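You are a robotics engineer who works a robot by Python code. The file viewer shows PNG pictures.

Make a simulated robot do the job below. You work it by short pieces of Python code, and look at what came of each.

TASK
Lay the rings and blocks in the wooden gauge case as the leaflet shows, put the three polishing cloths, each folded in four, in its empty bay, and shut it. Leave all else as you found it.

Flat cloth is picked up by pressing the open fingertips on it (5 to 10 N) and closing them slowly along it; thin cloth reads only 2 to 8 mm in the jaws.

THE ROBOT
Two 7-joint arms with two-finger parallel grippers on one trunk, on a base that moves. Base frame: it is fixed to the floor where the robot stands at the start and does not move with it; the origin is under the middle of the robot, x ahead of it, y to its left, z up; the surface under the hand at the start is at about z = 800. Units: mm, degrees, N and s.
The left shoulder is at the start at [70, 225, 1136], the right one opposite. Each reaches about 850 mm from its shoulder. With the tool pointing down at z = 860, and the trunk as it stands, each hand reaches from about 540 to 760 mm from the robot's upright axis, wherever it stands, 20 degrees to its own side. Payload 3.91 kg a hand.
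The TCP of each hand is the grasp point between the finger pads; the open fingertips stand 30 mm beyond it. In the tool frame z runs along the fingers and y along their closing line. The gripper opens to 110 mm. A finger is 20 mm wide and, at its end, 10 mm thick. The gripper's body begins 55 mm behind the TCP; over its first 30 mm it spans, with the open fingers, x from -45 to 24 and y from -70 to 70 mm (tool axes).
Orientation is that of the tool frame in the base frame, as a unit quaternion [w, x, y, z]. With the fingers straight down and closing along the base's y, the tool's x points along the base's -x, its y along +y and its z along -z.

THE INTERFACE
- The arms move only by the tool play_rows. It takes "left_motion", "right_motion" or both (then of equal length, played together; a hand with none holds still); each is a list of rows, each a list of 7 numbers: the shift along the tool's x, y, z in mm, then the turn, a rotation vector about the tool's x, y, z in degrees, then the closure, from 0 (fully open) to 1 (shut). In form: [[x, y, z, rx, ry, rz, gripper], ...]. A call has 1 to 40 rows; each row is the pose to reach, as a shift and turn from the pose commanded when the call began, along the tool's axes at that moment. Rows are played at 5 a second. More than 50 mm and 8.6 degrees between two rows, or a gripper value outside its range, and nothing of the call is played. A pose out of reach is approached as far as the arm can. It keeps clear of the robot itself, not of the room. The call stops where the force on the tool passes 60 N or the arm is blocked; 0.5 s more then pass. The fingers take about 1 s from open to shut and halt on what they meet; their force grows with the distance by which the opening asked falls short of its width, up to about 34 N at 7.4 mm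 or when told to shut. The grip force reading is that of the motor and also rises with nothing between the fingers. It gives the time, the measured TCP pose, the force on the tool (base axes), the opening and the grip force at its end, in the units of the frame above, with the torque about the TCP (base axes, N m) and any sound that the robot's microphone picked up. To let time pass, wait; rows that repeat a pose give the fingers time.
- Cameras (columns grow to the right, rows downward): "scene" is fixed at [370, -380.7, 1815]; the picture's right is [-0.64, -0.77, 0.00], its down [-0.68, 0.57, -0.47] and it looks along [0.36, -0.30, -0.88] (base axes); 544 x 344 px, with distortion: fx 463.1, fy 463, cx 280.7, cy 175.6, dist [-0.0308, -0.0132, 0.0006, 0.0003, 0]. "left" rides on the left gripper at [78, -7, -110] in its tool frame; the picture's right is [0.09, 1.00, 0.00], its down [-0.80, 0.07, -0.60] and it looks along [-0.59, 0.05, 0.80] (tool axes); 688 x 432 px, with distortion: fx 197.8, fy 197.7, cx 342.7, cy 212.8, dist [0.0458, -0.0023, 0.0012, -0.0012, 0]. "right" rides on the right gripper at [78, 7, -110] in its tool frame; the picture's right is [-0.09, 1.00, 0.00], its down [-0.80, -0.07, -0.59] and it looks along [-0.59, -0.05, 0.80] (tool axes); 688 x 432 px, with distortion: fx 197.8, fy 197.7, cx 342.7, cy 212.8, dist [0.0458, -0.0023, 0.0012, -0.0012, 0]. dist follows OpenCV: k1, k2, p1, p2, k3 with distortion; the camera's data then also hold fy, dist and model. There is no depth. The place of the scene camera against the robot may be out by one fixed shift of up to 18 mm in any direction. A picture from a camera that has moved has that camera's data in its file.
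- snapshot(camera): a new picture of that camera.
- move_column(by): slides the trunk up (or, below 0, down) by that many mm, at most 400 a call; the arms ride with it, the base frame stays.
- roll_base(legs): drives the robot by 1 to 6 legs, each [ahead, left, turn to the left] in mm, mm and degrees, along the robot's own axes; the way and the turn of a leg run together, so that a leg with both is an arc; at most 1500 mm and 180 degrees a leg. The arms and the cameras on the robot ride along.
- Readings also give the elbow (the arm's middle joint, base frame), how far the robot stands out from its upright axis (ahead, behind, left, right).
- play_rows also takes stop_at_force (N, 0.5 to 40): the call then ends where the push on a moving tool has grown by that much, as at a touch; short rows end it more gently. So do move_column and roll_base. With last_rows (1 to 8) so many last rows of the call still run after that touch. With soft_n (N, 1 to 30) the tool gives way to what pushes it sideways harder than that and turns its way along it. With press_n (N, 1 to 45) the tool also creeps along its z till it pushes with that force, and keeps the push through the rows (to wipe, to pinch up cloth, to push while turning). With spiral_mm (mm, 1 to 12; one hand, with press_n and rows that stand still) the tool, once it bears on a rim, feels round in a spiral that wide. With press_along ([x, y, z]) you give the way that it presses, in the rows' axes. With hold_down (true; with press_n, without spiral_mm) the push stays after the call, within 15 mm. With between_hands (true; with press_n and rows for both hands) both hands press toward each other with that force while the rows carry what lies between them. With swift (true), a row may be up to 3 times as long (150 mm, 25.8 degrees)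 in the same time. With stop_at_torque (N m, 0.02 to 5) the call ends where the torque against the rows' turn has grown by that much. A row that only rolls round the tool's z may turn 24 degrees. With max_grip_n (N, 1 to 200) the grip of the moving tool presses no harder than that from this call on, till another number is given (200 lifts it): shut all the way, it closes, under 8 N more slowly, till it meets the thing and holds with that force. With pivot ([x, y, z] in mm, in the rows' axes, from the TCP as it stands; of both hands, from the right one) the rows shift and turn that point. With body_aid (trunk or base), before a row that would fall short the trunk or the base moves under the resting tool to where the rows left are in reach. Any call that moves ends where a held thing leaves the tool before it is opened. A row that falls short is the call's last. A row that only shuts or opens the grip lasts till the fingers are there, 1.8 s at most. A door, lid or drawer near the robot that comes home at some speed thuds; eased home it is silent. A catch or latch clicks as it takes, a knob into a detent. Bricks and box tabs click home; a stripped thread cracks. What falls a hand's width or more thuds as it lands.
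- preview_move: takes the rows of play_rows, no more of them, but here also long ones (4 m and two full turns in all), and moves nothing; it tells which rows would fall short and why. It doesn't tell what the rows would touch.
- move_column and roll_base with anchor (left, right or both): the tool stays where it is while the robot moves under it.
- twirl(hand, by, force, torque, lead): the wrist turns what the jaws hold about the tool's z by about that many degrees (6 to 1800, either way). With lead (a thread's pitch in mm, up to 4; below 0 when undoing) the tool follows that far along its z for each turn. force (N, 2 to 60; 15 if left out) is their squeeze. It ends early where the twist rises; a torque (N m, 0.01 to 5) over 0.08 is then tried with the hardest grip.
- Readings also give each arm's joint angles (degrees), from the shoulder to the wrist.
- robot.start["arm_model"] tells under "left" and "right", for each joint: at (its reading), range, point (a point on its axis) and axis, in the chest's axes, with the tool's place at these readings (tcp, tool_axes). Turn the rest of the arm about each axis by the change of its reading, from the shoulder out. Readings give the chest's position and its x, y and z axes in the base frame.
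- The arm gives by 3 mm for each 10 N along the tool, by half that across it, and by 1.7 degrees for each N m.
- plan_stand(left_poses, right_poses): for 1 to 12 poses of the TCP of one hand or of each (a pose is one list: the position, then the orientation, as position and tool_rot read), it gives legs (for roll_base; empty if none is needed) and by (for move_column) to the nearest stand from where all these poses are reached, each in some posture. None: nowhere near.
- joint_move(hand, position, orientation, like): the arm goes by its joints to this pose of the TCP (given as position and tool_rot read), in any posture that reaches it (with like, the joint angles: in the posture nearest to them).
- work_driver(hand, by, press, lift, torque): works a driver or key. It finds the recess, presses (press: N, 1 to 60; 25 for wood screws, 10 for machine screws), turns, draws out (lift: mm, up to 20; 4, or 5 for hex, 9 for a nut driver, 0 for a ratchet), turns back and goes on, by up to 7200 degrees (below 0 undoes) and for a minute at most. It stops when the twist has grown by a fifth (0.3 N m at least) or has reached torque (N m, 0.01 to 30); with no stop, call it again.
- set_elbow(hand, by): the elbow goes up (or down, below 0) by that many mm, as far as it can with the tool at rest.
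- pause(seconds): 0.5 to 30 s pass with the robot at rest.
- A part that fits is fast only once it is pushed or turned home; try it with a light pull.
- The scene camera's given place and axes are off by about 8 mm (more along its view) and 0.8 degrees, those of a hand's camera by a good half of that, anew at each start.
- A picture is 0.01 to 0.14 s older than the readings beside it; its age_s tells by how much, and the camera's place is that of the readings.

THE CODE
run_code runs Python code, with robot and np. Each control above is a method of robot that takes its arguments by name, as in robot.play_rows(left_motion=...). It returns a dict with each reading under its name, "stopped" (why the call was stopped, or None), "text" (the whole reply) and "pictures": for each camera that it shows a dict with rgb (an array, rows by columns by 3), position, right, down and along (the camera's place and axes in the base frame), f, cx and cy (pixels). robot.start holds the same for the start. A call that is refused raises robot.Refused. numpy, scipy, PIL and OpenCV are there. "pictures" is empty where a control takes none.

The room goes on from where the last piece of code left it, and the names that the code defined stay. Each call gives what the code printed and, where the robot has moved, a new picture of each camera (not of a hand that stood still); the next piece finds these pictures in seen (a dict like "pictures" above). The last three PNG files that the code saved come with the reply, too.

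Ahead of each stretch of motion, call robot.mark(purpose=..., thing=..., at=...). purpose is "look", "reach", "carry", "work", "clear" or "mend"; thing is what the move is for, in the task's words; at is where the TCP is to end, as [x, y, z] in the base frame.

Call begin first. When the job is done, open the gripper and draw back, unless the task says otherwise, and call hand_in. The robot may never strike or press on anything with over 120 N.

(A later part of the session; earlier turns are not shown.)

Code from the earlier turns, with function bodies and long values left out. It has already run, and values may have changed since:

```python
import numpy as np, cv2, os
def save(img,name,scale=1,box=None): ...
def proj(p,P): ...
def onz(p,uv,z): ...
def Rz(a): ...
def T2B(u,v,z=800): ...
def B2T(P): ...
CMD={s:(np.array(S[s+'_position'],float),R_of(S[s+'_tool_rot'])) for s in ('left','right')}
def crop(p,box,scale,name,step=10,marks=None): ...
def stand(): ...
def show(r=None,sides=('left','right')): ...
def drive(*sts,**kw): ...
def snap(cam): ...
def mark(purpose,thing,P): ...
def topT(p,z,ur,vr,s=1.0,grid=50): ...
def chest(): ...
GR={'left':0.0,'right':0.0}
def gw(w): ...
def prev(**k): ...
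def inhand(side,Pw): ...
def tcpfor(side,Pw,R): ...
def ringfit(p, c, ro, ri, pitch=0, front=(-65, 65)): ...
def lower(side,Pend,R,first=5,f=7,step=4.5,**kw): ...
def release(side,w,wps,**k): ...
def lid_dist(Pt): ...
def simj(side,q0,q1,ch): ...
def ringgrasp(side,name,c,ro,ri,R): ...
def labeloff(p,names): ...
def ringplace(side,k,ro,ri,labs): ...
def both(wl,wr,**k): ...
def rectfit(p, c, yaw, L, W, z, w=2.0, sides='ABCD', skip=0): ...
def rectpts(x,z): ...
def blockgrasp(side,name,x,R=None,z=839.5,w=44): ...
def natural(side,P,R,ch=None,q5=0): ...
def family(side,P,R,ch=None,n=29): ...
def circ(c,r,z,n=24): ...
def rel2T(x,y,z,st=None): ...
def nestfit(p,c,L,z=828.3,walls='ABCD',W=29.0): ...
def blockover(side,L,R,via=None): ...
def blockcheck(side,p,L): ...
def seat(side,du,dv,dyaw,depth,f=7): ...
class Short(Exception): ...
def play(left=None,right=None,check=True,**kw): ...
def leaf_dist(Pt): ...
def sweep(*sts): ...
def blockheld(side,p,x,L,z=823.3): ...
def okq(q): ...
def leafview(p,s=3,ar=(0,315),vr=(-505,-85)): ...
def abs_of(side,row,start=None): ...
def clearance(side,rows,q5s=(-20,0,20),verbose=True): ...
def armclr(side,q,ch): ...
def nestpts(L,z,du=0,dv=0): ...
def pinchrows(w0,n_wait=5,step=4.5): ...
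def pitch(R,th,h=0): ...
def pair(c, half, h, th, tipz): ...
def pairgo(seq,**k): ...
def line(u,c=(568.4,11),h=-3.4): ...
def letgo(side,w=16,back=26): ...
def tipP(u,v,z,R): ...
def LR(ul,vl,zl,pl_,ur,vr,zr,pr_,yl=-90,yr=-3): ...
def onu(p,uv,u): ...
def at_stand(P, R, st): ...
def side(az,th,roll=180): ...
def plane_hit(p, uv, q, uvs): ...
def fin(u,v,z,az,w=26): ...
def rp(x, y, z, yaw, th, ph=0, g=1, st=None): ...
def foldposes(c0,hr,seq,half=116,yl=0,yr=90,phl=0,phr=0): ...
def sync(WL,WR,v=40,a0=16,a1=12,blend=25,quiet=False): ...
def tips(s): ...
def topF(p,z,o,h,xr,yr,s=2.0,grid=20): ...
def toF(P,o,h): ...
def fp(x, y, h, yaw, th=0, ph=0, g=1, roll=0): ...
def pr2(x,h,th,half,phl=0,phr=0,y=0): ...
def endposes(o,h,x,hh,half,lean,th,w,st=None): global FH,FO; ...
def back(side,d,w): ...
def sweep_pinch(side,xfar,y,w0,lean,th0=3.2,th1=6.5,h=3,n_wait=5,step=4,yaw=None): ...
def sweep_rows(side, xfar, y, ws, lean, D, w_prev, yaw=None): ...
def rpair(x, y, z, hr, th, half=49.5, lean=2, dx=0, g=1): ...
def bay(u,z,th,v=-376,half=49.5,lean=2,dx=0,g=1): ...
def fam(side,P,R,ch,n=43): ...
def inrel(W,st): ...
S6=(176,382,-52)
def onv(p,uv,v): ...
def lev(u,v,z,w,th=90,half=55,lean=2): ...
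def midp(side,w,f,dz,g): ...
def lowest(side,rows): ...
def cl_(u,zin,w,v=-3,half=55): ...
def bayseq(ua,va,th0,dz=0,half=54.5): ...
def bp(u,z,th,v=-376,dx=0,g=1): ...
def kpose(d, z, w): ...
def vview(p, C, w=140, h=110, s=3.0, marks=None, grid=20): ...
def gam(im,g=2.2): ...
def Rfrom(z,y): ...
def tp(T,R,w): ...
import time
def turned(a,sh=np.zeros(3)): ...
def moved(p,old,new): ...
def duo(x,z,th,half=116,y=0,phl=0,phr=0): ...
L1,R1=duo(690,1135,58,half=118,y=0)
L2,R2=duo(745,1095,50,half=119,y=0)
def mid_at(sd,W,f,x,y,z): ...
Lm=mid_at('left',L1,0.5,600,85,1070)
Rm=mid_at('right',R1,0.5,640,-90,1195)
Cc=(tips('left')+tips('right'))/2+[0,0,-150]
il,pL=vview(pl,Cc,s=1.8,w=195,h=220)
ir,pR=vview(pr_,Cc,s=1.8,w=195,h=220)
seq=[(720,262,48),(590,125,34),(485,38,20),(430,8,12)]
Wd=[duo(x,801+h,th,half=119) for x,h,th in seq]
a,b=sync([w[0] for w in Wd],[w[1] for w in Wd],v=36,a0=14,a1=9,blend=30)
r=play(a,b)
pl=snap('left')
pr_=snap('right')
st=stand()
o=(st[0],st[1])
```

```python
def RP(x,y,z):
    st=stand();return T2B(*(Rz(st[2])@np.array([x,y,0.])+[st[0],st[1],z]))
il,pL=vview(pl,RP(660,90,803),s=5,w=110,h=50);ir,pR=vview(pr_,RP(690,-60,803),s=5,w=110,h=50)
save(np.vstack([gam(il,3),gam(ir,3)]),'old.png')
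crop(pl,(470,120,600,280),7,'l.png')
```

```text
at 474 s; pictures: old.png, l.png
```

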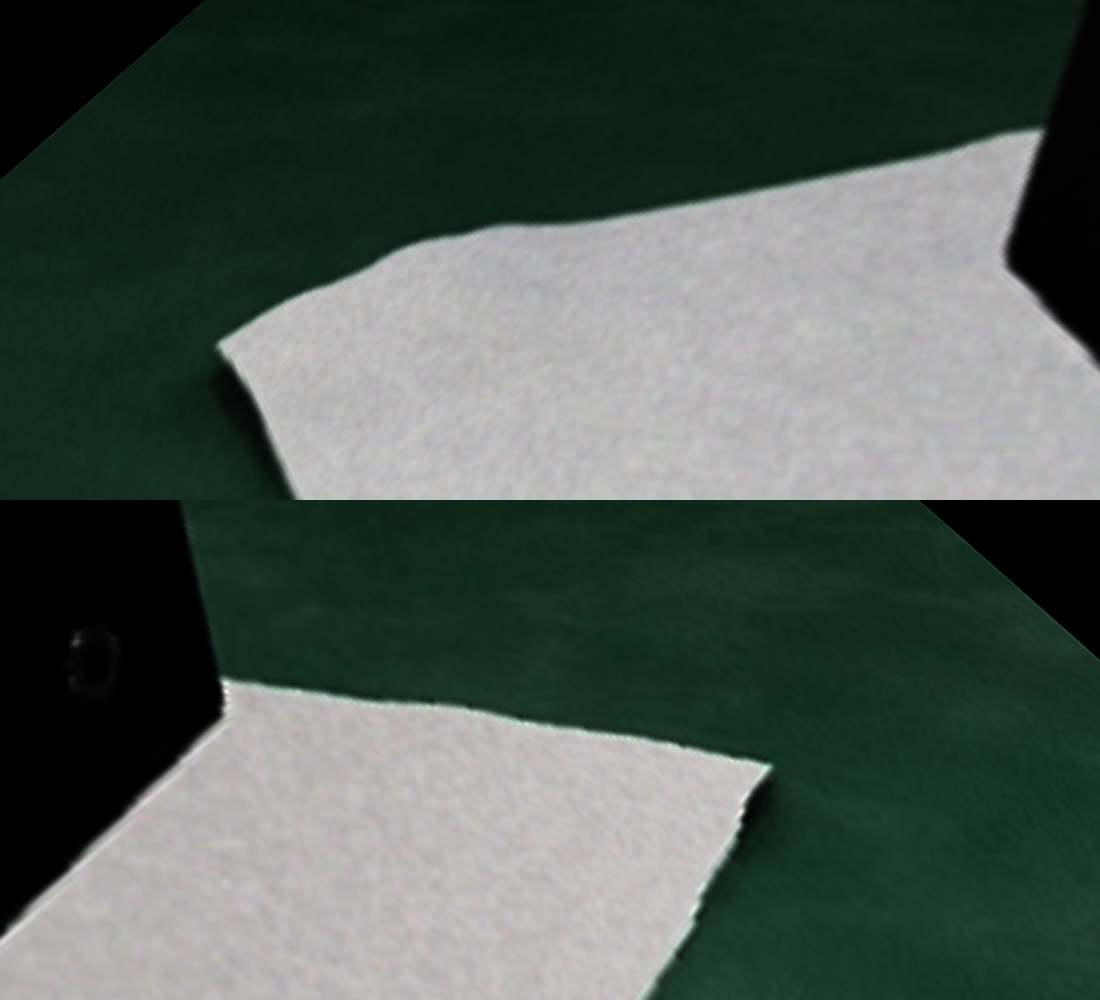

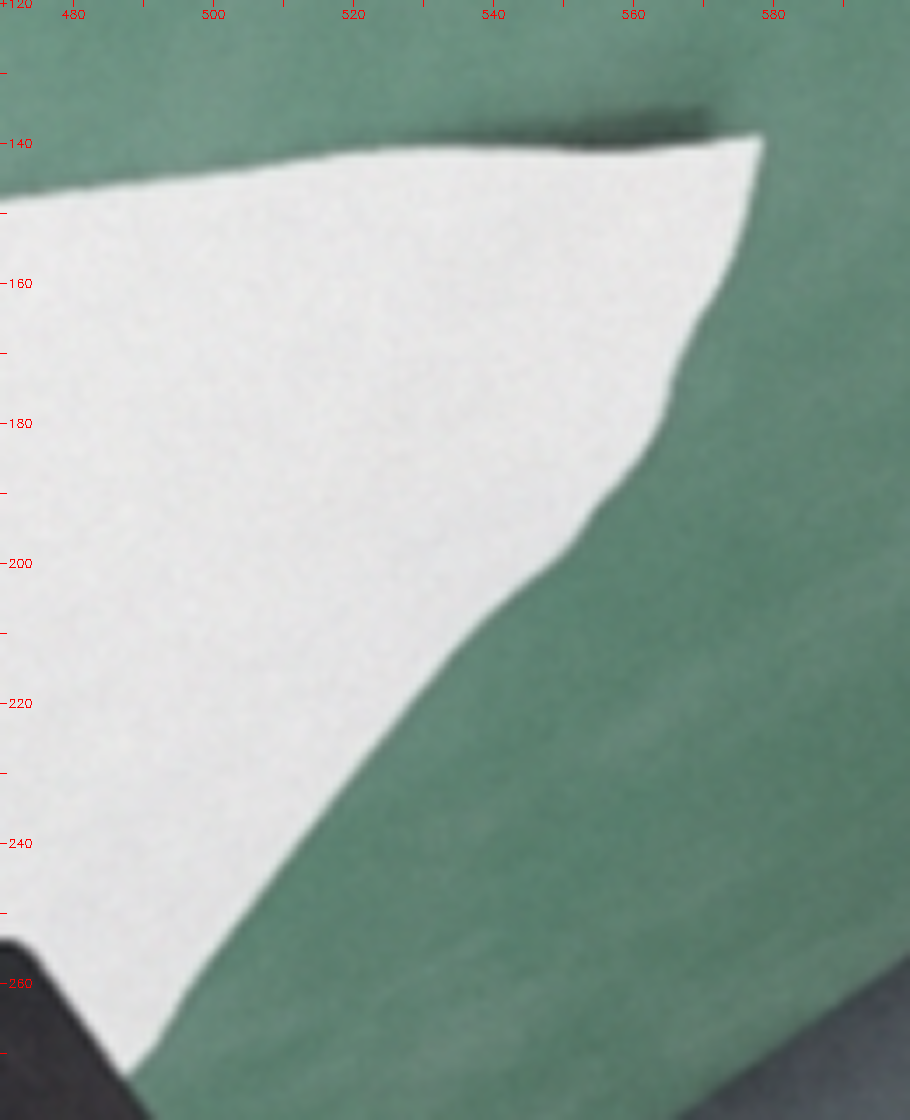

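```python
def edge_pts(p,sel):
    im=p['rgb'].astype(float);m=(im.min(2)>190).astype(np.uint8)
    cs,_=cv2.findContours(m,cv2.RETR_EXTERNAL,cv2.CHAIN_APPROX_NONE);c=max(cs,key=len)[:,0,:].astype(float)
    return c[sel(c)]
def toRel(X):
    st=stand();T=np.atleast_2d(B2T(X));return np.round(np.c_[(T[:,:2]-st[:2])@Rz(st[2])[:2,:2],T[:,2]],1)
im=pl['rgb'].copy();im2=pr_['rgb'].copy()
for p,i in ((pl,im),(pr_,im2)):
    for P in [T2B(1160,v,800) for v in range(-600,641,20)]+[T2B(u,640,800) for u in range(400,1160,20)]+[T2B(392,v,800) for v in range(-600,641,20)]:
        q=proj(p,P)[0]
        if 0<=q[0]<688 and 0<=q[1]<432: cv2.circle(i,(int(round(q[0])),int(round(q[1]))),1,(255,0,0),-1)
save(np.vstack([im,im2]),'old.png',1.5)
print(toRel(pl['position']),toRel(pr_['position']))
for z in (801,806,812):
    print(z,toRel(onz(pl,[(578.5,139),(566,170),(563,180),(550,199),(520,230),(489,272)],z)).tolist(),toRel(onz(pr_,[(110,188),(135,213),(160,238),(178,256)],z)).tolist())
```

```text
[[393.7 199.6 946.7]] [[ 393.5 -195.   945.1]]
801 [[651.7, 159.3, 801.0], [667.8, 128.5, 801.0], [675.2, 116.8, 801.0], [679.9, 92.4, 801.0], [673.8, 45.2, 801.0], [680.4, -42.8, 801.0]] [[702.7, -102.3, 801.0], [700.3, -67.1, 801.0], [696.7, -24.6, 801.0], [693.1, 11.6, 801.0]]
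806 [[642.8, 160.7, 806.0], [658.4, 130.9, 806.0], [665.5, 119.7, 806.0], [670.1, 96.1, 806.0], [664.2, 50.5, 806.0], [670.6, -34.5, 806.0]] [[692.0, -105.5, 806.0], [689.7, -71.6, 806.0], [686.2, -30.6, 806.0], [682.7, 4.5, 806.0]]
812 [[632.2, 162.4, 812.0], [647.1, 133.8, 812.0], [653.9, 123.1, 812.0], [658.3, 100.5, 812.0], [652.7, 56.9, 812.0], [658.8, -24.5, 812.0]] [[679.1, -109.3, 812.0], [676.9, -76.9, 812.0], [673.6, -37.6, 812.0], [670.3, -4.1, 812.0]]
at 474 s; pictures: old.png
```

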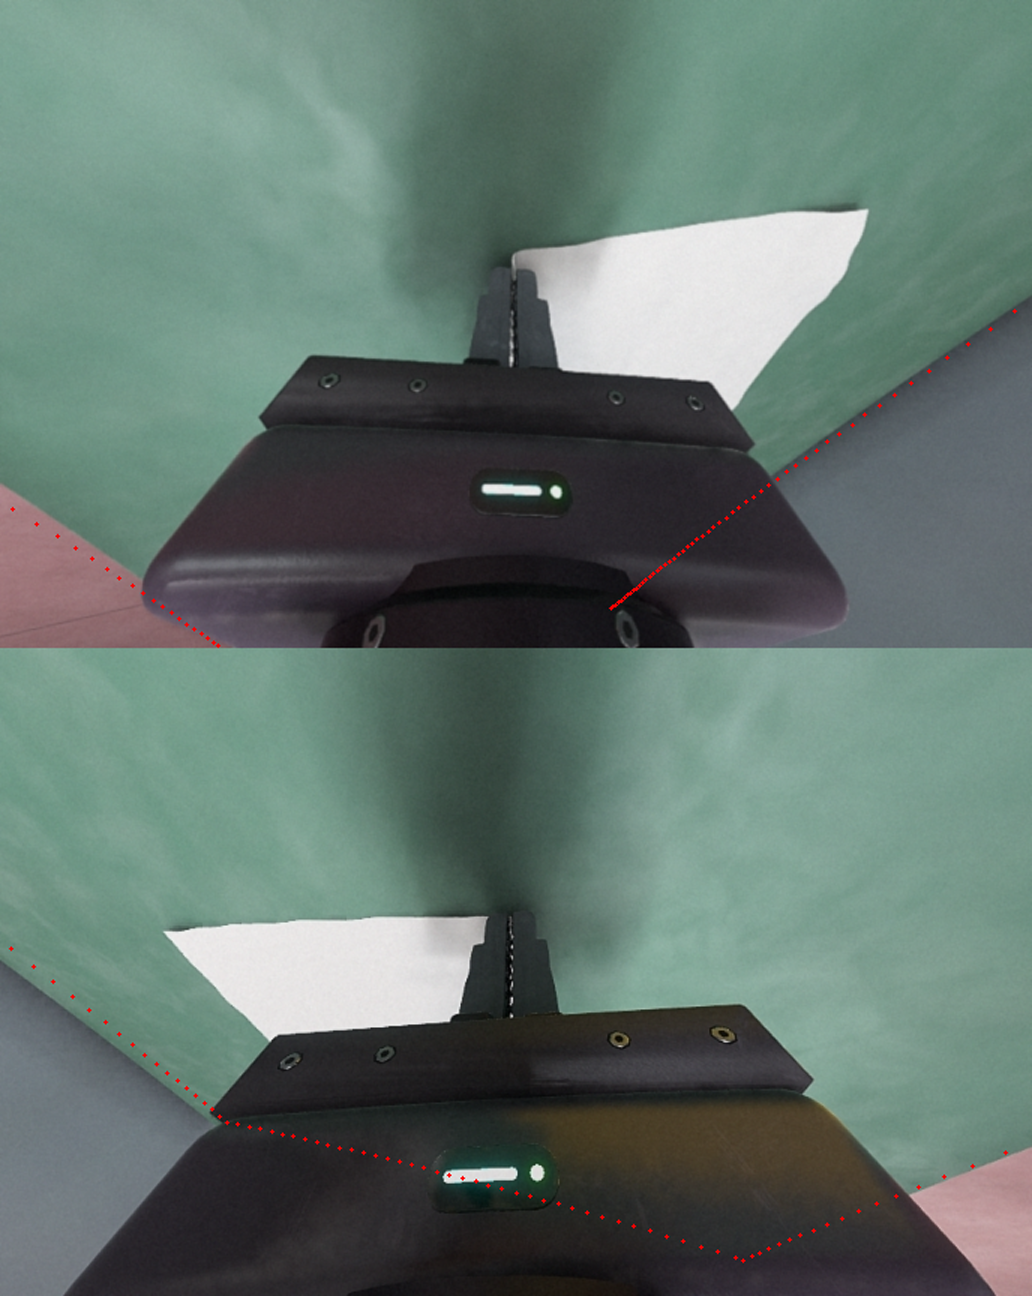

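```python
def duoF(x,h,th,yl,yr,w,hr=0): return rp(x[0],yl,801+h,-90+hr,th,0,gw(w)),rp(x[1],yr,801+h,90+hr,th,0,gw(w))
H1=duoF((424,424),34,12,119,-119,44)
H2=duoF((480,485),62,10,126,-108,44,2)
H3=duoF((540,556),62,8,132,-100,44,4)
GR['left']=GR['right']=gw(44)
a,b=sync([H1[0],H2[0],H3[0]],[H1[1],H2[1],H3[1]],v=36,a0=12,a1=9,blend=25)
GR['left']=GR['right']=1
a=[[0,0,0,0,0,0,gw(44)]]+a;b=[[0,0,0,0,0,0,gw(44)]]+b
mark('reach','white polishing cloth',(H3[0][0]+H3[1][0])/2)
r=play(a,b)
show(r)
pl=snap('left');pr_=snap('right')
st=stand();o=(st[0],st[1])
save(np.hstack([topF(pl,802,o,st[2],(360,760),(-60,220),s=2.4),topF(pr_,802,o,st[2],(360,760),(-200,60),s=2.4)]),'old.png')
```

```text
rows 7 tips apart 233..240 end 233
t 477.5 stopped None stand [247.6 271.2   6.5] chest z 1339.9
  | left joints allow a turn about the tool's z of: [210.0, -280.0]
  | right joints allow a turn about the tool's z of: [290.0, -240.0]
  left T [765.4 463.2 892.3] yaw -79.0 z [0.137, 0.016, -0.99] w 44.1 gf 0.1 F [-1.8 -1.4 -1.4] q [21, 1, -6, 76, -67, -87, -13]
  right T [806.9 234.4 890.7] yaw 100.9 z [0.138, 0.02, -0.99] w 44.1 gf 0.1 F [-1.7  2.   1.2] q [72, 21, -97, 70, -65, -17, 42]
at 477 s; pictures: scene, right, left, old.png
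```

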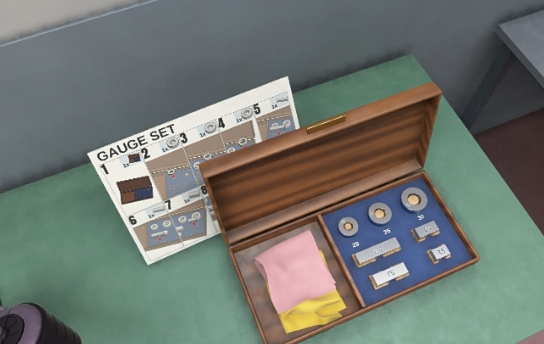

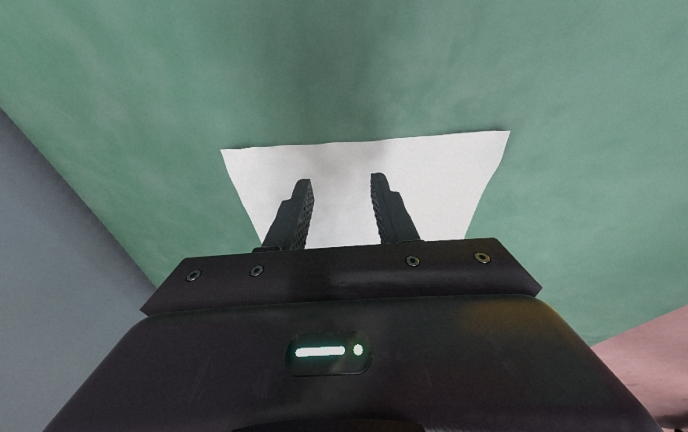

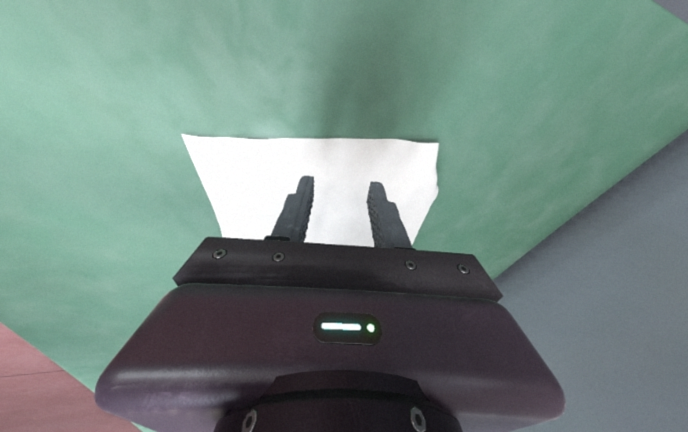

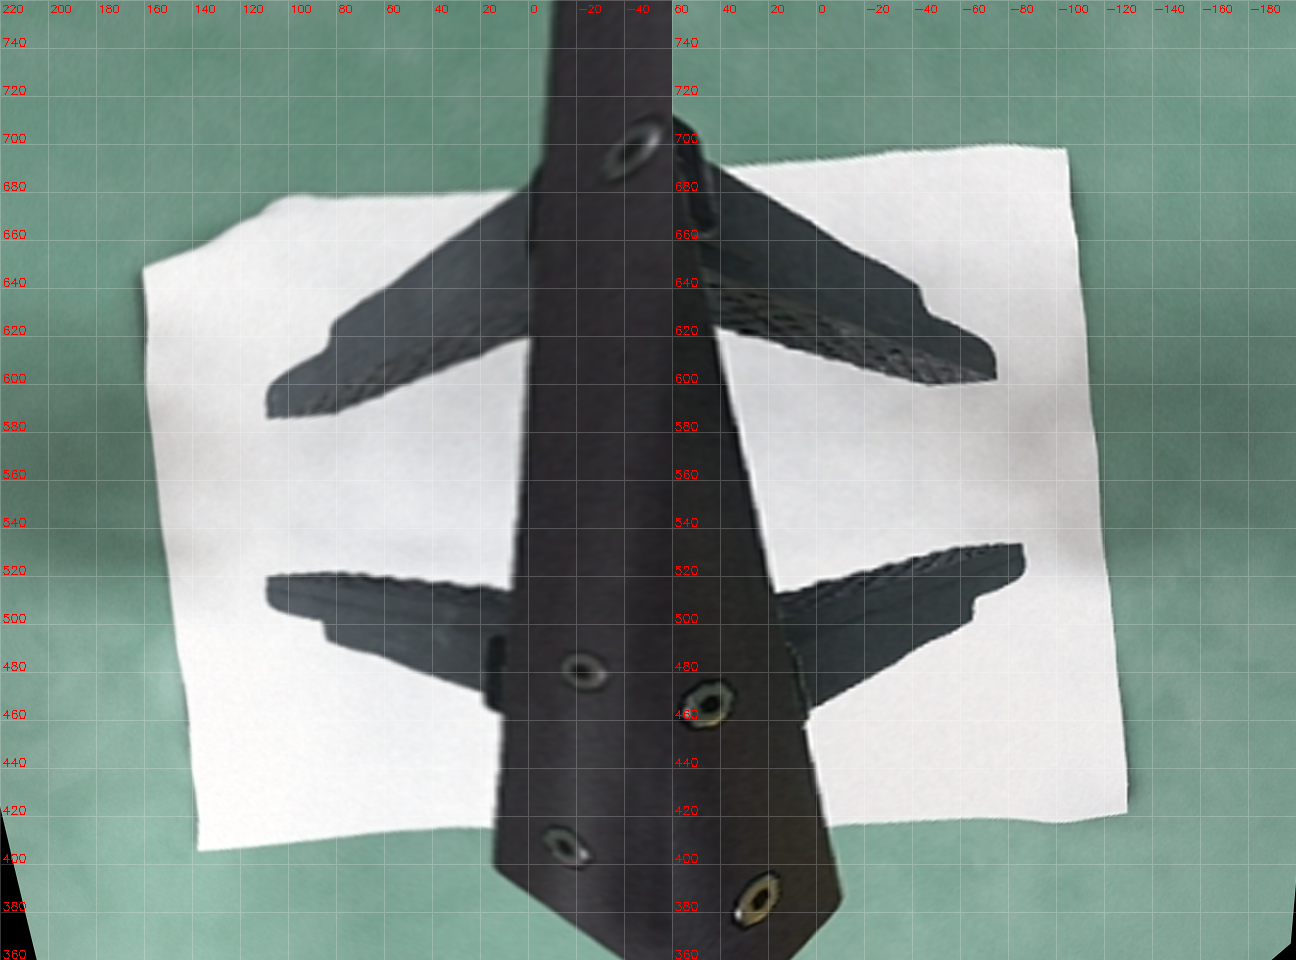

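```python
Pn_=duoF((545,558),3,0,132,-99,44,4)
a,b=sync([Pn_[0]],[Pn_[1]],v=26,a0=14,a1=7)
r=play(a,b)
mark('work','white polishing cloth',(Pn_[0][0]+Pn_[1][0])/2)
rows=pinchrows(44,n_wait=4)
r=play(rows,rows,press_n=7)
show(r)
pl=snap('left');pr_=snap('right')
save(np.hstack([topF(pl,802,o,st[2],(360,760),(-60,220),s=2.4),topF(pr_,802,o,st[2],(360,760),(-200,60),s=2.4)]),'old.png')
```

```text
rows 5 tips apart 231..232 end 231
t 487.5 stopped None stand [247.7 271.2   6.5] chest z 1339.9
  | left joints allow a turn about the tool's z of: [240.0, -190.0]
  | right joints allow a turn about the tool's z of: [270.0, -230.0]
  left T [774.7 464.2 831.1] yaw -79.9 z [0.002, 0.003, -1.0] w 2.1 gf 7.8 F [ 0.  -1.8  4.1] q [30, 4, -14, 56, -57, -78, -19]
  right T [813.8 235.9 831.6] yaw 100.4 z [0.002, -0.001, -1.0] w 2.1 gf 8.4 F [-3.7  1.   9.9] q [67, 9, -99, 44, -65, -7, 32]
at 488 s; pictures: scene, right, left, old.png
```

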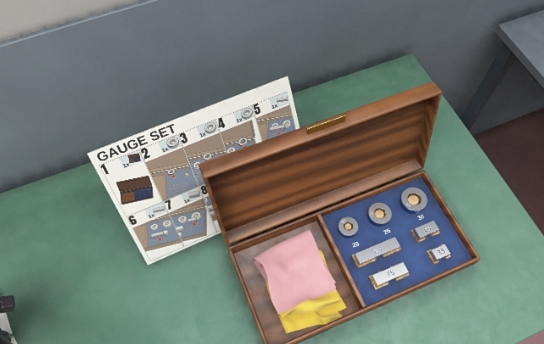

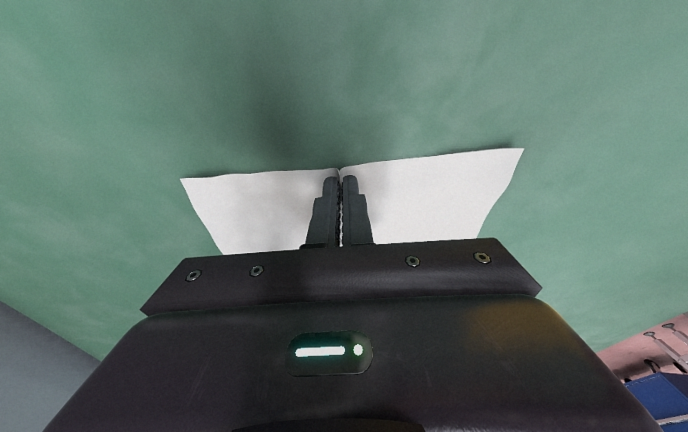

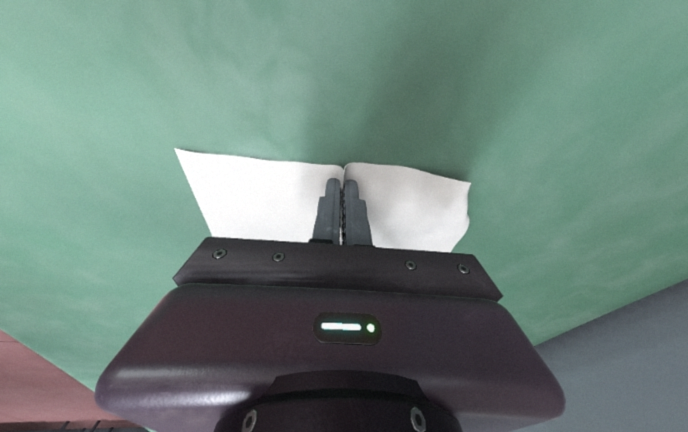

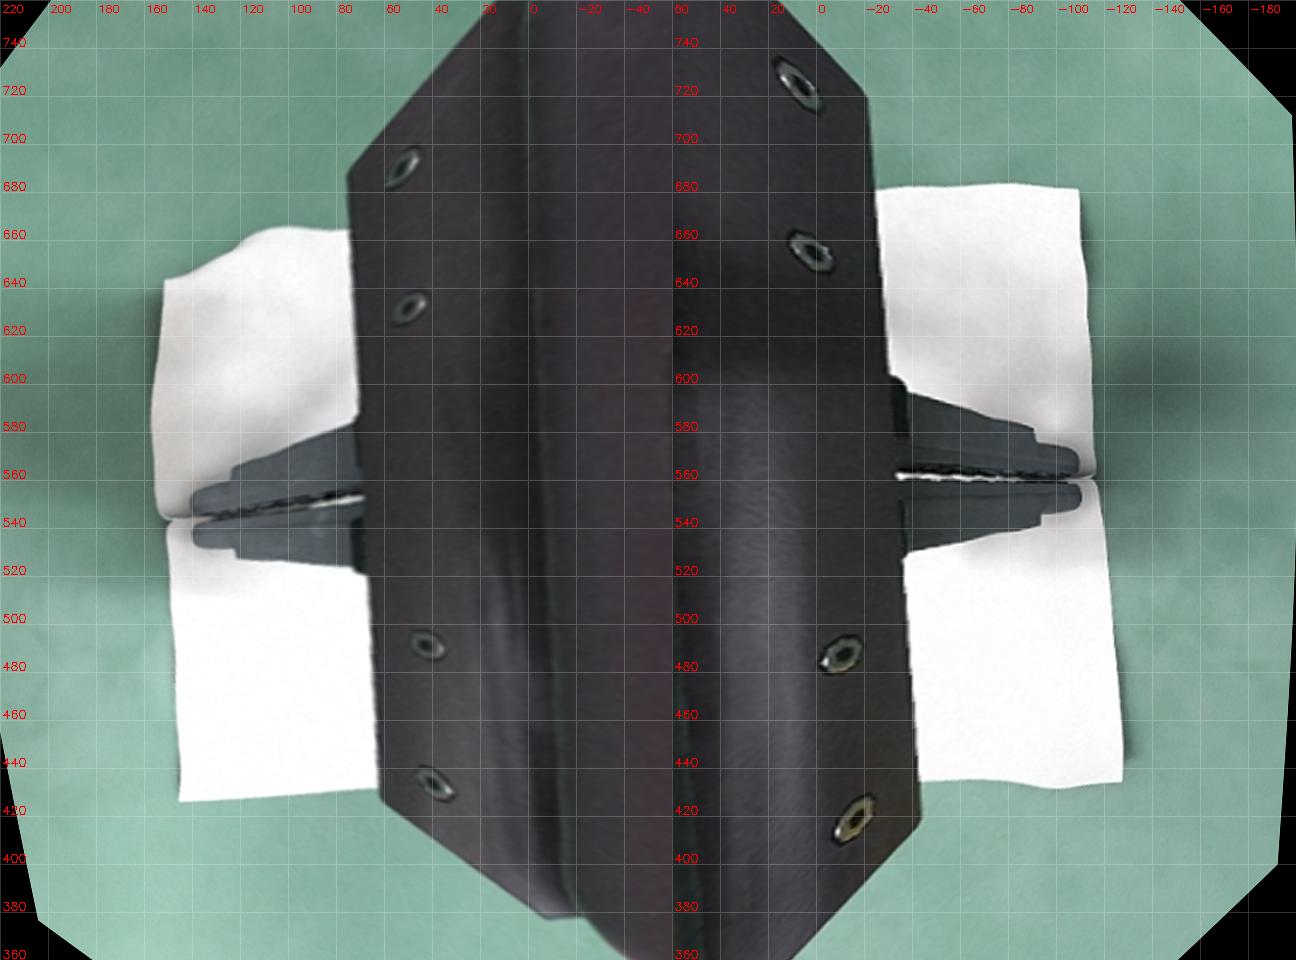

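```python
FO=(491,48);FH=-90
HALF=np.linalg.norm(tips('left')-tips('right'))/2;print(HALF,S6)
W0=pr2(175,146,16,HALF,15,35)
WL0,WR0=inrel([W0[0]],S6)[0],inrel([W0[1]],S6)[0]
print(toRel(WL0[0]+30*WL0[1][:,2]),toRel(WR0[0]+30*WR0[1][:,2]))
up=lambda s,dz,th:(CMD[s][0]+[0,0,dz],CMD[s][1],1)
def mid2(s,W,f,z,th):
    P,R=CMD[s];T0=P+30*R[:,2];T1=W[0]+30*W[1][:,2]
    return T0,T1
# rigid interpolation of the pair about its middle
def pairpath(fs,hs,ths):
    T0=[CMD[s][0]+30*CMD[s][1][:,2] for s in ('left','right')];T1=[w[0]+30*w[1][:,2] for w in (WL0,WR0)]
    c0,c1=(T0[0]+T0[1])/2,(T1[0]+T1[1])/2
    a0,a1=[np.arctan2(*(T[0]-T[1])[1::-1]) for T in (T0,T1)]
    out=([],[])
    for f,h,th in zip(fs,hs,ths):
        c=c0+(c1-c0)*f;c[2]=801+h;an=a0+(a1-a0)*f;e=HALF*np.array([np.cos(an),np.sin(an),0])
        for i,(s,W) in enumerate((('left',WL0),('right',WR0))):
            R=midp(s,W,f,0,1)[1]
            R=pitch(R,th,stand()[2]) if th else R
            out[i].append((c+(1-2*i)*e-30*R[:,2],R,1))
    return out
WL,WR=pairpath([0,0,0.3,0.65,1],[45,110,146,148,146],[4,12,11,6,0])
a,b=sync(WL,WR,v=32,a0=10,a1=7,blend=30)
prev(left=a,right=b)
```

```text
115.87749317765632 (176, 382, -52)
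[[666.4  26.2 947. ]] [[ 523.7 -156.5  947. ]]
rows 14 tips apart 230..232 end 232
every row is in reach
at 488 s; pictures: scene
```

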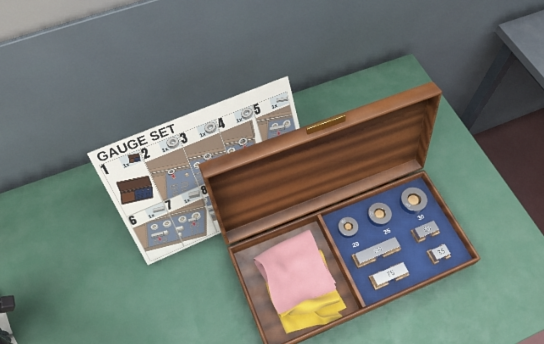

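```python
mark('work','white polishing cloth',(WL0[0]+WR0[0])/2)
r=play(a,b)
show(r)
sweep(S6)
pl=snap('left');pr_=snap('right')
ims=[]
for p,s in ((pl,'left'),(pr_,'right')):
    im,px=vview(p,tips(s)+[0,0,-70],s=3.5,w=100,h=100);ims.append(gam(im,1.6))
save(np.hstack(ims),'old.png')
```

```text
t 491.6 stopped None stand [247.7 271.2   6.5] chest z 1339.7
  | left joints allow a turn about the tool's z of: [210.0, -150.0]
  | right joints allow a turn about the tool's z of: [80.0, -280.0]
  left T [898.4 376.3 972.7] yaw -121.8 z [0.267, -0.08, -0.96] w 2.1 gf 8.4 F [-1.2 -1.  -1.7] q [50, -2, -22, 48, -58, -70, -50]
  right T [777.8 174.2 974.9] yaw 57.5 z [0.27, 0.012, -0.963] w 2.1 gf 9.0 F [-1.   1.7  2.7] q [72, 40, -86, 98, -75, -28, 91]
clearance lid, leaflet {'left': [188.0, 133.0], 'right': [257.0, 194.0]} axis to table leg 309
at 492 s; pictures: scene, right, left, old.png
```

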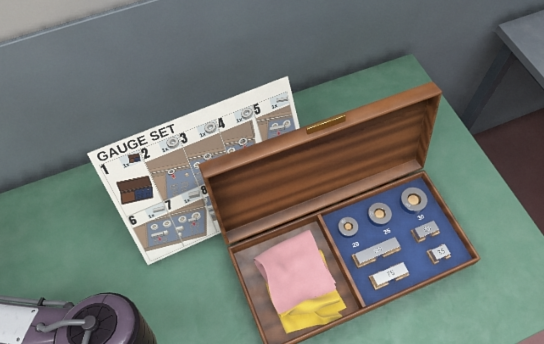

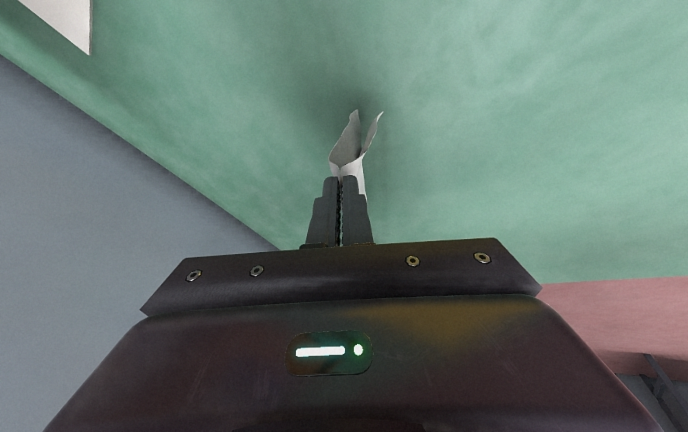

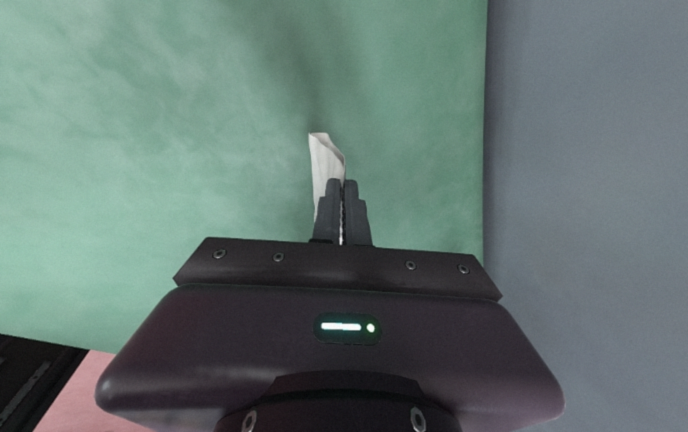

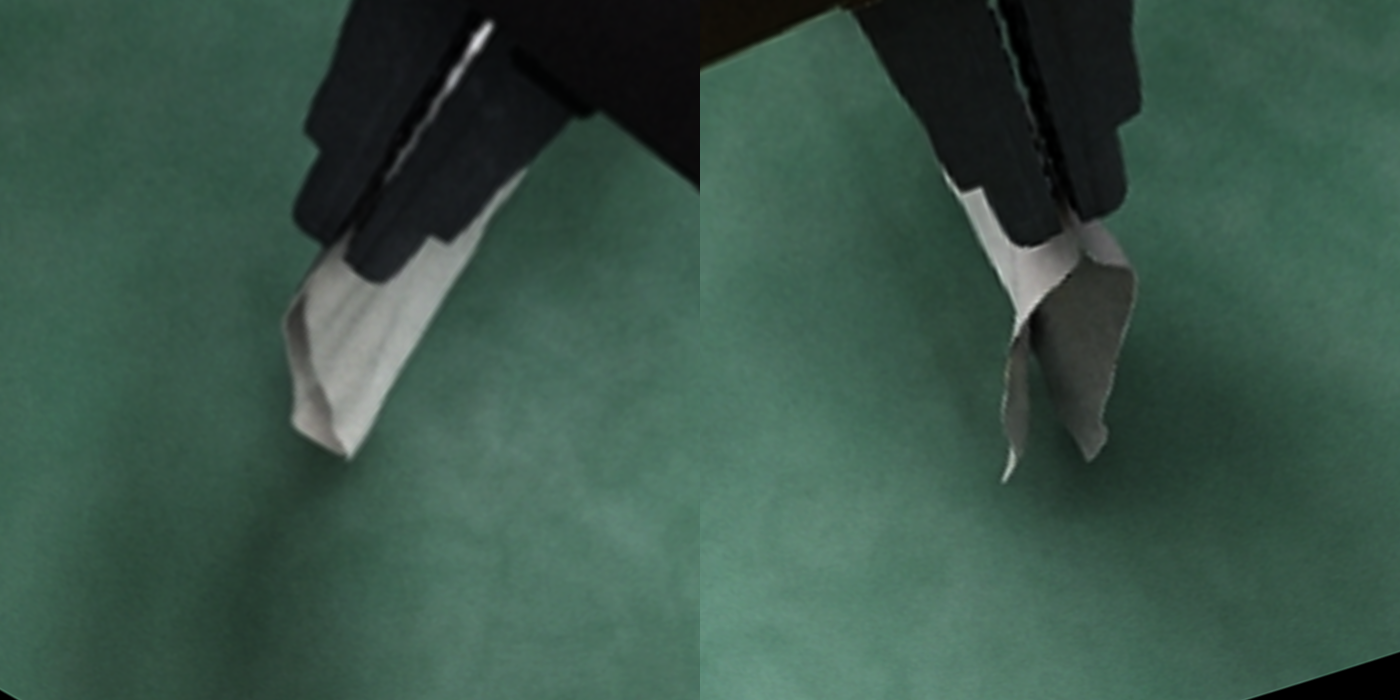

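```python
FO=(491,-58);FH=-90
def seqR(thend,phl=0,phr=0):
    S=[(-178,146,6),(-160,131,4),(-120,106,0),(-62,56,thend*0.5),(-18,20,thend*0.85),(0,10,thend)]
    return [pr2(x,h,th,HALF,phl,phr) for x,h,th in S]
for S in [(176,382,-52),(190,350,-55),(215,370,-62),(170,330,-48)]:
    for thend in (-20,-10,0):
        Wd=seqR(thend)
        WL,WR=inrel([w[0] for w in Wd],S),inrel([w[1] for w in Wd],S)
        a,b=sync(WL,WR,v=46,quiet=True)
        t=robot.preview_move(left_motion=a,right_motion=b)['text']
        print(S,thend,toRel(WL[-1][0]+30*WL[-1][1][:,2]),toRel(WR[0][0]+30*WR[0][1][:,2]),len(a),t[:330].replace('\n',' | '))
```

```text
(176, 382, -52) -20 [[612.   68.6 811. ]] [[329.1  -4.4 947. ]] 13 left hand would fall short: row 12, 13 (row 12: the arm is stretched; short by 25.0 mm and 3.0 degrees; the last pose is in reach with the trunk moved by -150.0 mm; with body_aid the robot looks for a place from which the rows are in reach)
(176, 382, -52) -10 [[612.   68.6 811. ]] [[329.1  -4.4 947. ]] 13 left hand would fall short: row 13 (row 13: the arm is stretched; short by 11.0 mm and 1.0 degrees; the last pose is in reach with the trunk moved by -50.0 mm; with body_aid the robot looks for a place from which the rows are in reach)
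(176, 382, -52) 0 [[612.   68.6 811. ]] [[329.1  -4.4 947. ]] 13 every row is in reach
(190, 350, -55) -20 [[573.3 107.5 811. ]] [[294.6  19.7 947. ]] 14 left hand would fall short: row 14 (row 14: the arm is stretched; short by 5.0 mm and 1.0 degrees; the last pose is in reach with the trunk moved by -150.0 mm; with body_aid the robot looks for a place from which the rows are in reach)
(190, 350, -55) -10 [[573.3 107.5 811. ]] [[294.6  19.7 947. ]] 14 every row is in reach
(190, 350, -55) 0 [[573.3 107.5 811. ]] [[294.6  19.7 947. ]] 14 every row is in reach
(215, 370, -62) -20 [[561.9 145.1 811. ]] [[295.9  24.  947. ]] 15 every row is in reach
(215, 370, -62) -10 [[561.9 145.1 811. ]] [[295.9  24.  947. ]] 15 every row is in reach
(215, 370, -62) 0 [[561.9 145.1 811. ]] [[295.9  24.  947. ]] 15 every row is in reach
(170, 330, -48) -20 [[580.7  65.  811. ]] [[293.3  11.9 947. ]] 14 left hand would fall short: row 13, 14 (row 13: the arm is stretched; short by 5.0 mm and 1.0 degrees; the last pose is in reach with the trunk moved by -50.0 mm; with body_aid the robot looks for a place from which the rows are in reach)
(170, 330, -48) -10 [[580.7  65.  811. ]] [[293.3  11.9 947. ]] 14 every row is in reach
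(170, 330, -48) 0 [[580.7  65.  811. ]] [[293.3  11.9 947. ]] 14 every row is in reach
at 492 s; pictures: scene
```

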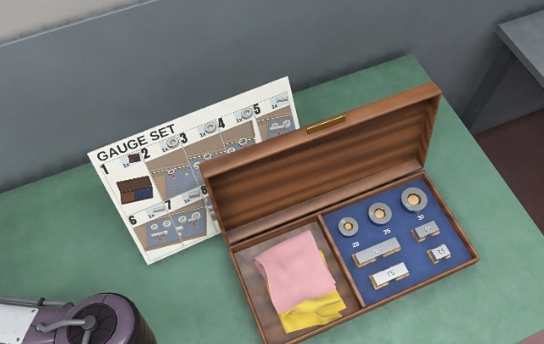

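```python
FO=(491,-96);FH=-90;S10=(215,332,-62)
Wd=seqR(-20)
WL,WR=inrel([w[0] for w in Wd],S10),inrel([w[1] for w in Wd],S10)
a,b=sync(WL[:1],WR[:1],v=36,a0=10,a1=7)
mark('carry','white polishing cloth',(Wd[-1][0][0]+Wd[-1][1][0])/2)
r=play(a,b)
c=sweep(S10)
if c>60: r=drive(S10)
show(r)
print(B2T(tips('left')),B2T(tips('right')))
a,b=sync([w[0] for w in Wd[1:]],[w[1] for w in Wd[1:]],v=30,a0=12,a1=7,blend=20)
prev(left=a,right=b)
pl=snap('left');pr_=snap('right')
ims=[]
for p,s in ((pl,'left'),(pr_,'right')):
    im,px=vview(p,tips(s)+[0,0,-70],s=3.5,w=100,h=100);ims.append(gam(im,1.6))
save(np.hstack(ims),'old.png')
```

```text
rows 13 tips apart 231..233 end 232
clearance lid, leaflet {'left': [358.0, 291.0], 'right': [485.0, 410.0]} axis to table leg 312
t 501.1 stopped None stand [213.5 331.  -62.5] chest z 1341.2
  left T [605.7  81.  977.5] yaw 179.2 z [-0.004, -0.099, -0.995] w 2.1 gf 7.6 F [-0.1  0.6 -0.7] q [82, 61, -101, 118, -70, -15, 26]
  right T [373.5  83.3 976.4] yaw -0.6 z [0.0, -0.109, -0.994] w 2.1 gf 8.8 F [1.  0.3 1.4] q [95, -1, -114, 114, -70, -9, 142]
[605.6  78.  947.6] [373.5  80.  946.6]
rows 11 tips apart 232..232 end 232
left hand would fall short: row 9, 10, 11 (row 9: joint 3 at its end (1 is at the shoulder); short by 7.0 mm and 1.0 degrees; another posture of the arm reaches the last pose; with body_aid the robot looks for a place from which the rows are in reach)
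at 502 s; pictures: scene, right, left, old.png
```

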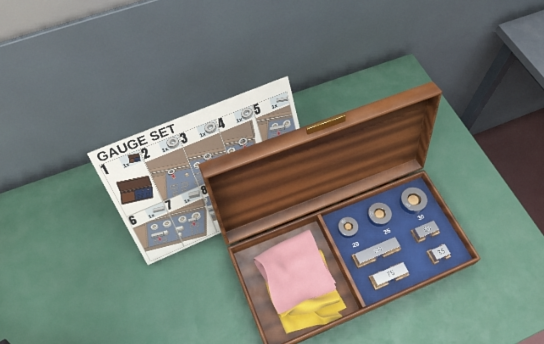

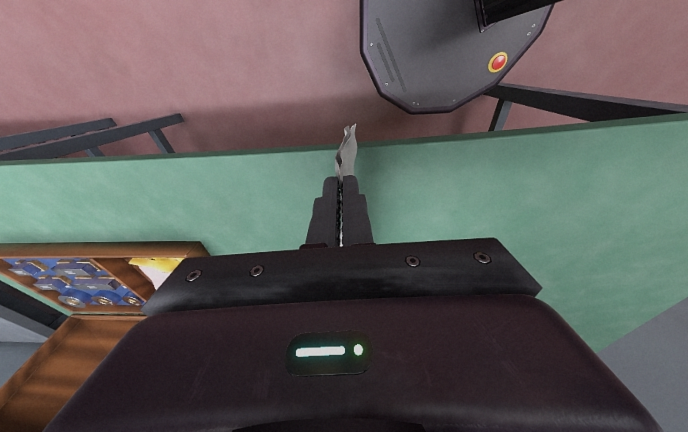

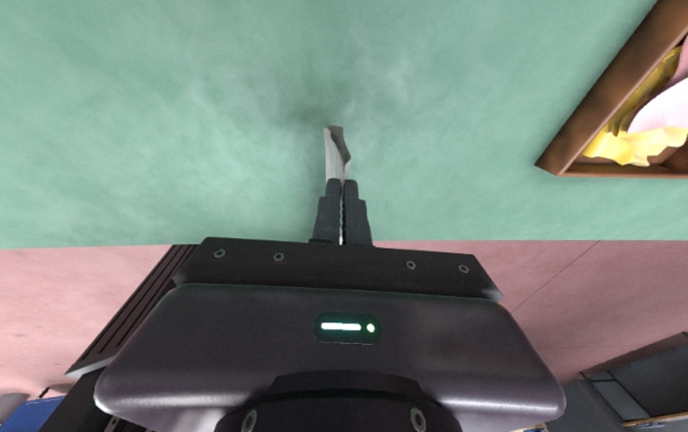

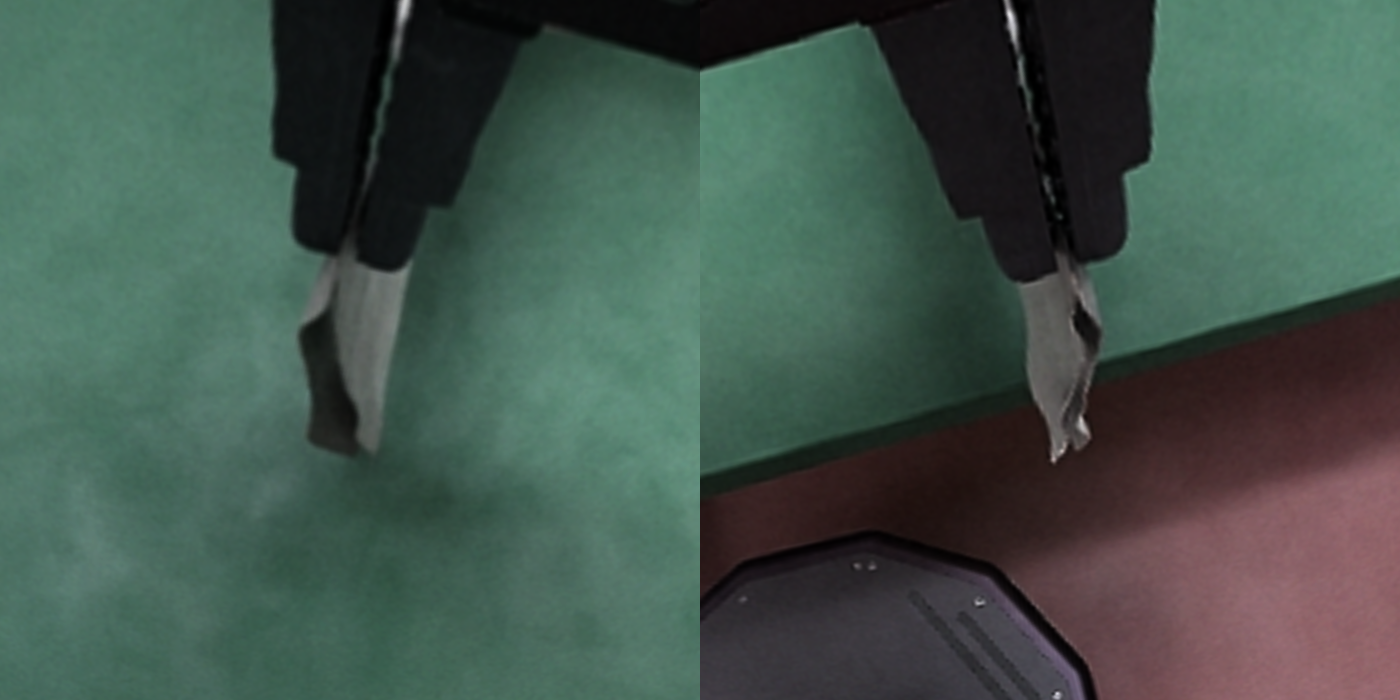

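```python
for thend,phl in [(-16,0),(-12,0),(-8,0),(-20,25),(-20,-25),(-16,25),(-16,-25)]:
    Wd=seqR(thend,phl,0)
    a,b=sync([w[0] for w in Wd[1:]],[w[1] for w in Wd[1:]],v=30,a0=12,a1=7,blend=20,quiet=True)
    print(thend,phl,robot.preview_move(left_motion=a,right_motion=b)['text'][:200])
```

```text
-16 0 left hand would fall short: row 10, 11 (row 10: joint 3 at its end (1 is at the shoulder); short by 7.0 mm and 1.0 degrees; another posture of the arm reaches the last pose; with body_aid the robot lo
-12 0 every row is in reach
-8 0 every row is in reach
-20 25 left hand would fall short: row 9, 10, 11 (row 9: joint 3 at its end (1 is at the shoulder); short by 5.0 mm and 1.0 degrees; another posture of the arm reaches the last pose; with body_aid the robot 
-20 -25 left hand would fall short: row 10, 11 (row 10: joint 3 at its end (1 is at the shoulder); short by 12.0 mm and 2.0 degrees; another posture of the arm reaches the last pose; with body_aid the robot l
-16 25 left hand would fall short: row 10, 11 (row 10: joint 3 at its end (1 is at the shoulder); short by 5.0 mm and 1.0 degrees; another posture of the arm reaches the last pose; with body_aid the robot lo
-16 -25 left hand would fall short: row 11 (row 11: joint 3 at its end (1 is at the shoulder); short by 7.0 mm and 1.0 degrees; another posture of the arm reaches the last pose; with body_aid the robot looks
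at 502 s; pictures: scene
```

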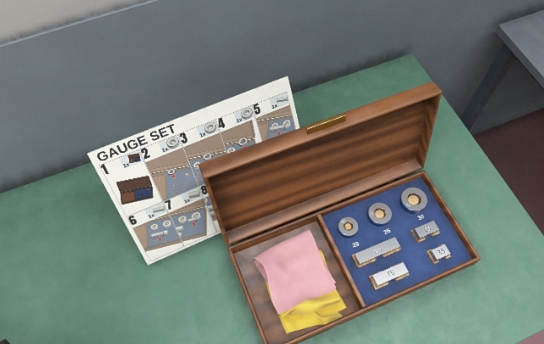

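```python
Wd=[(l[0],r_[1]) for l,r_ in zip(seqR(-12),seqR(-17))]
a,b=sync([w[0] for w in Wd[1:]],[w[1] for w in Wd[1:]],v=30,a0=12,a1=7,blend=20)
r=play(a,b)
show(r)
pl=snap('left');pr_=snap('right')
save(np.hstack([topT(pl,804,(330,660),(-160,90),2.6,20),topT(pr_,804,(330,660),(-160,90),2.6,20)]),'old.png')
```

```text
rows 11 tips apart 232..232 end 232
t 504.6 stopped None stand [213.6 331.2 -62.5] chest z 1341.4
  | left joints allow a turn about the tool's z of: [190.0, -160.0]
  | right joints allow a turn about the tool's z of: [110.0, -270.0]
  left T [ 606.7 -105.5  839. ] yaw -179.9 z [0.003, 0.204, -0.979] w 2.1 gf 8.2 F [-1.5  0.2  0.3] q [71, -8, -142, 19, -63, 38, 14]
  right T [ 375.3 -104.7  839.5] yaw 0.1 z [0.001, 0.288, -0.957] w 2.1 gf 9.2 F [0.7 0.7 3.1] q [79, 10, -126, 66, -52, 21, 88]
at 505 s; pictures: scene, right, left, old.png
```

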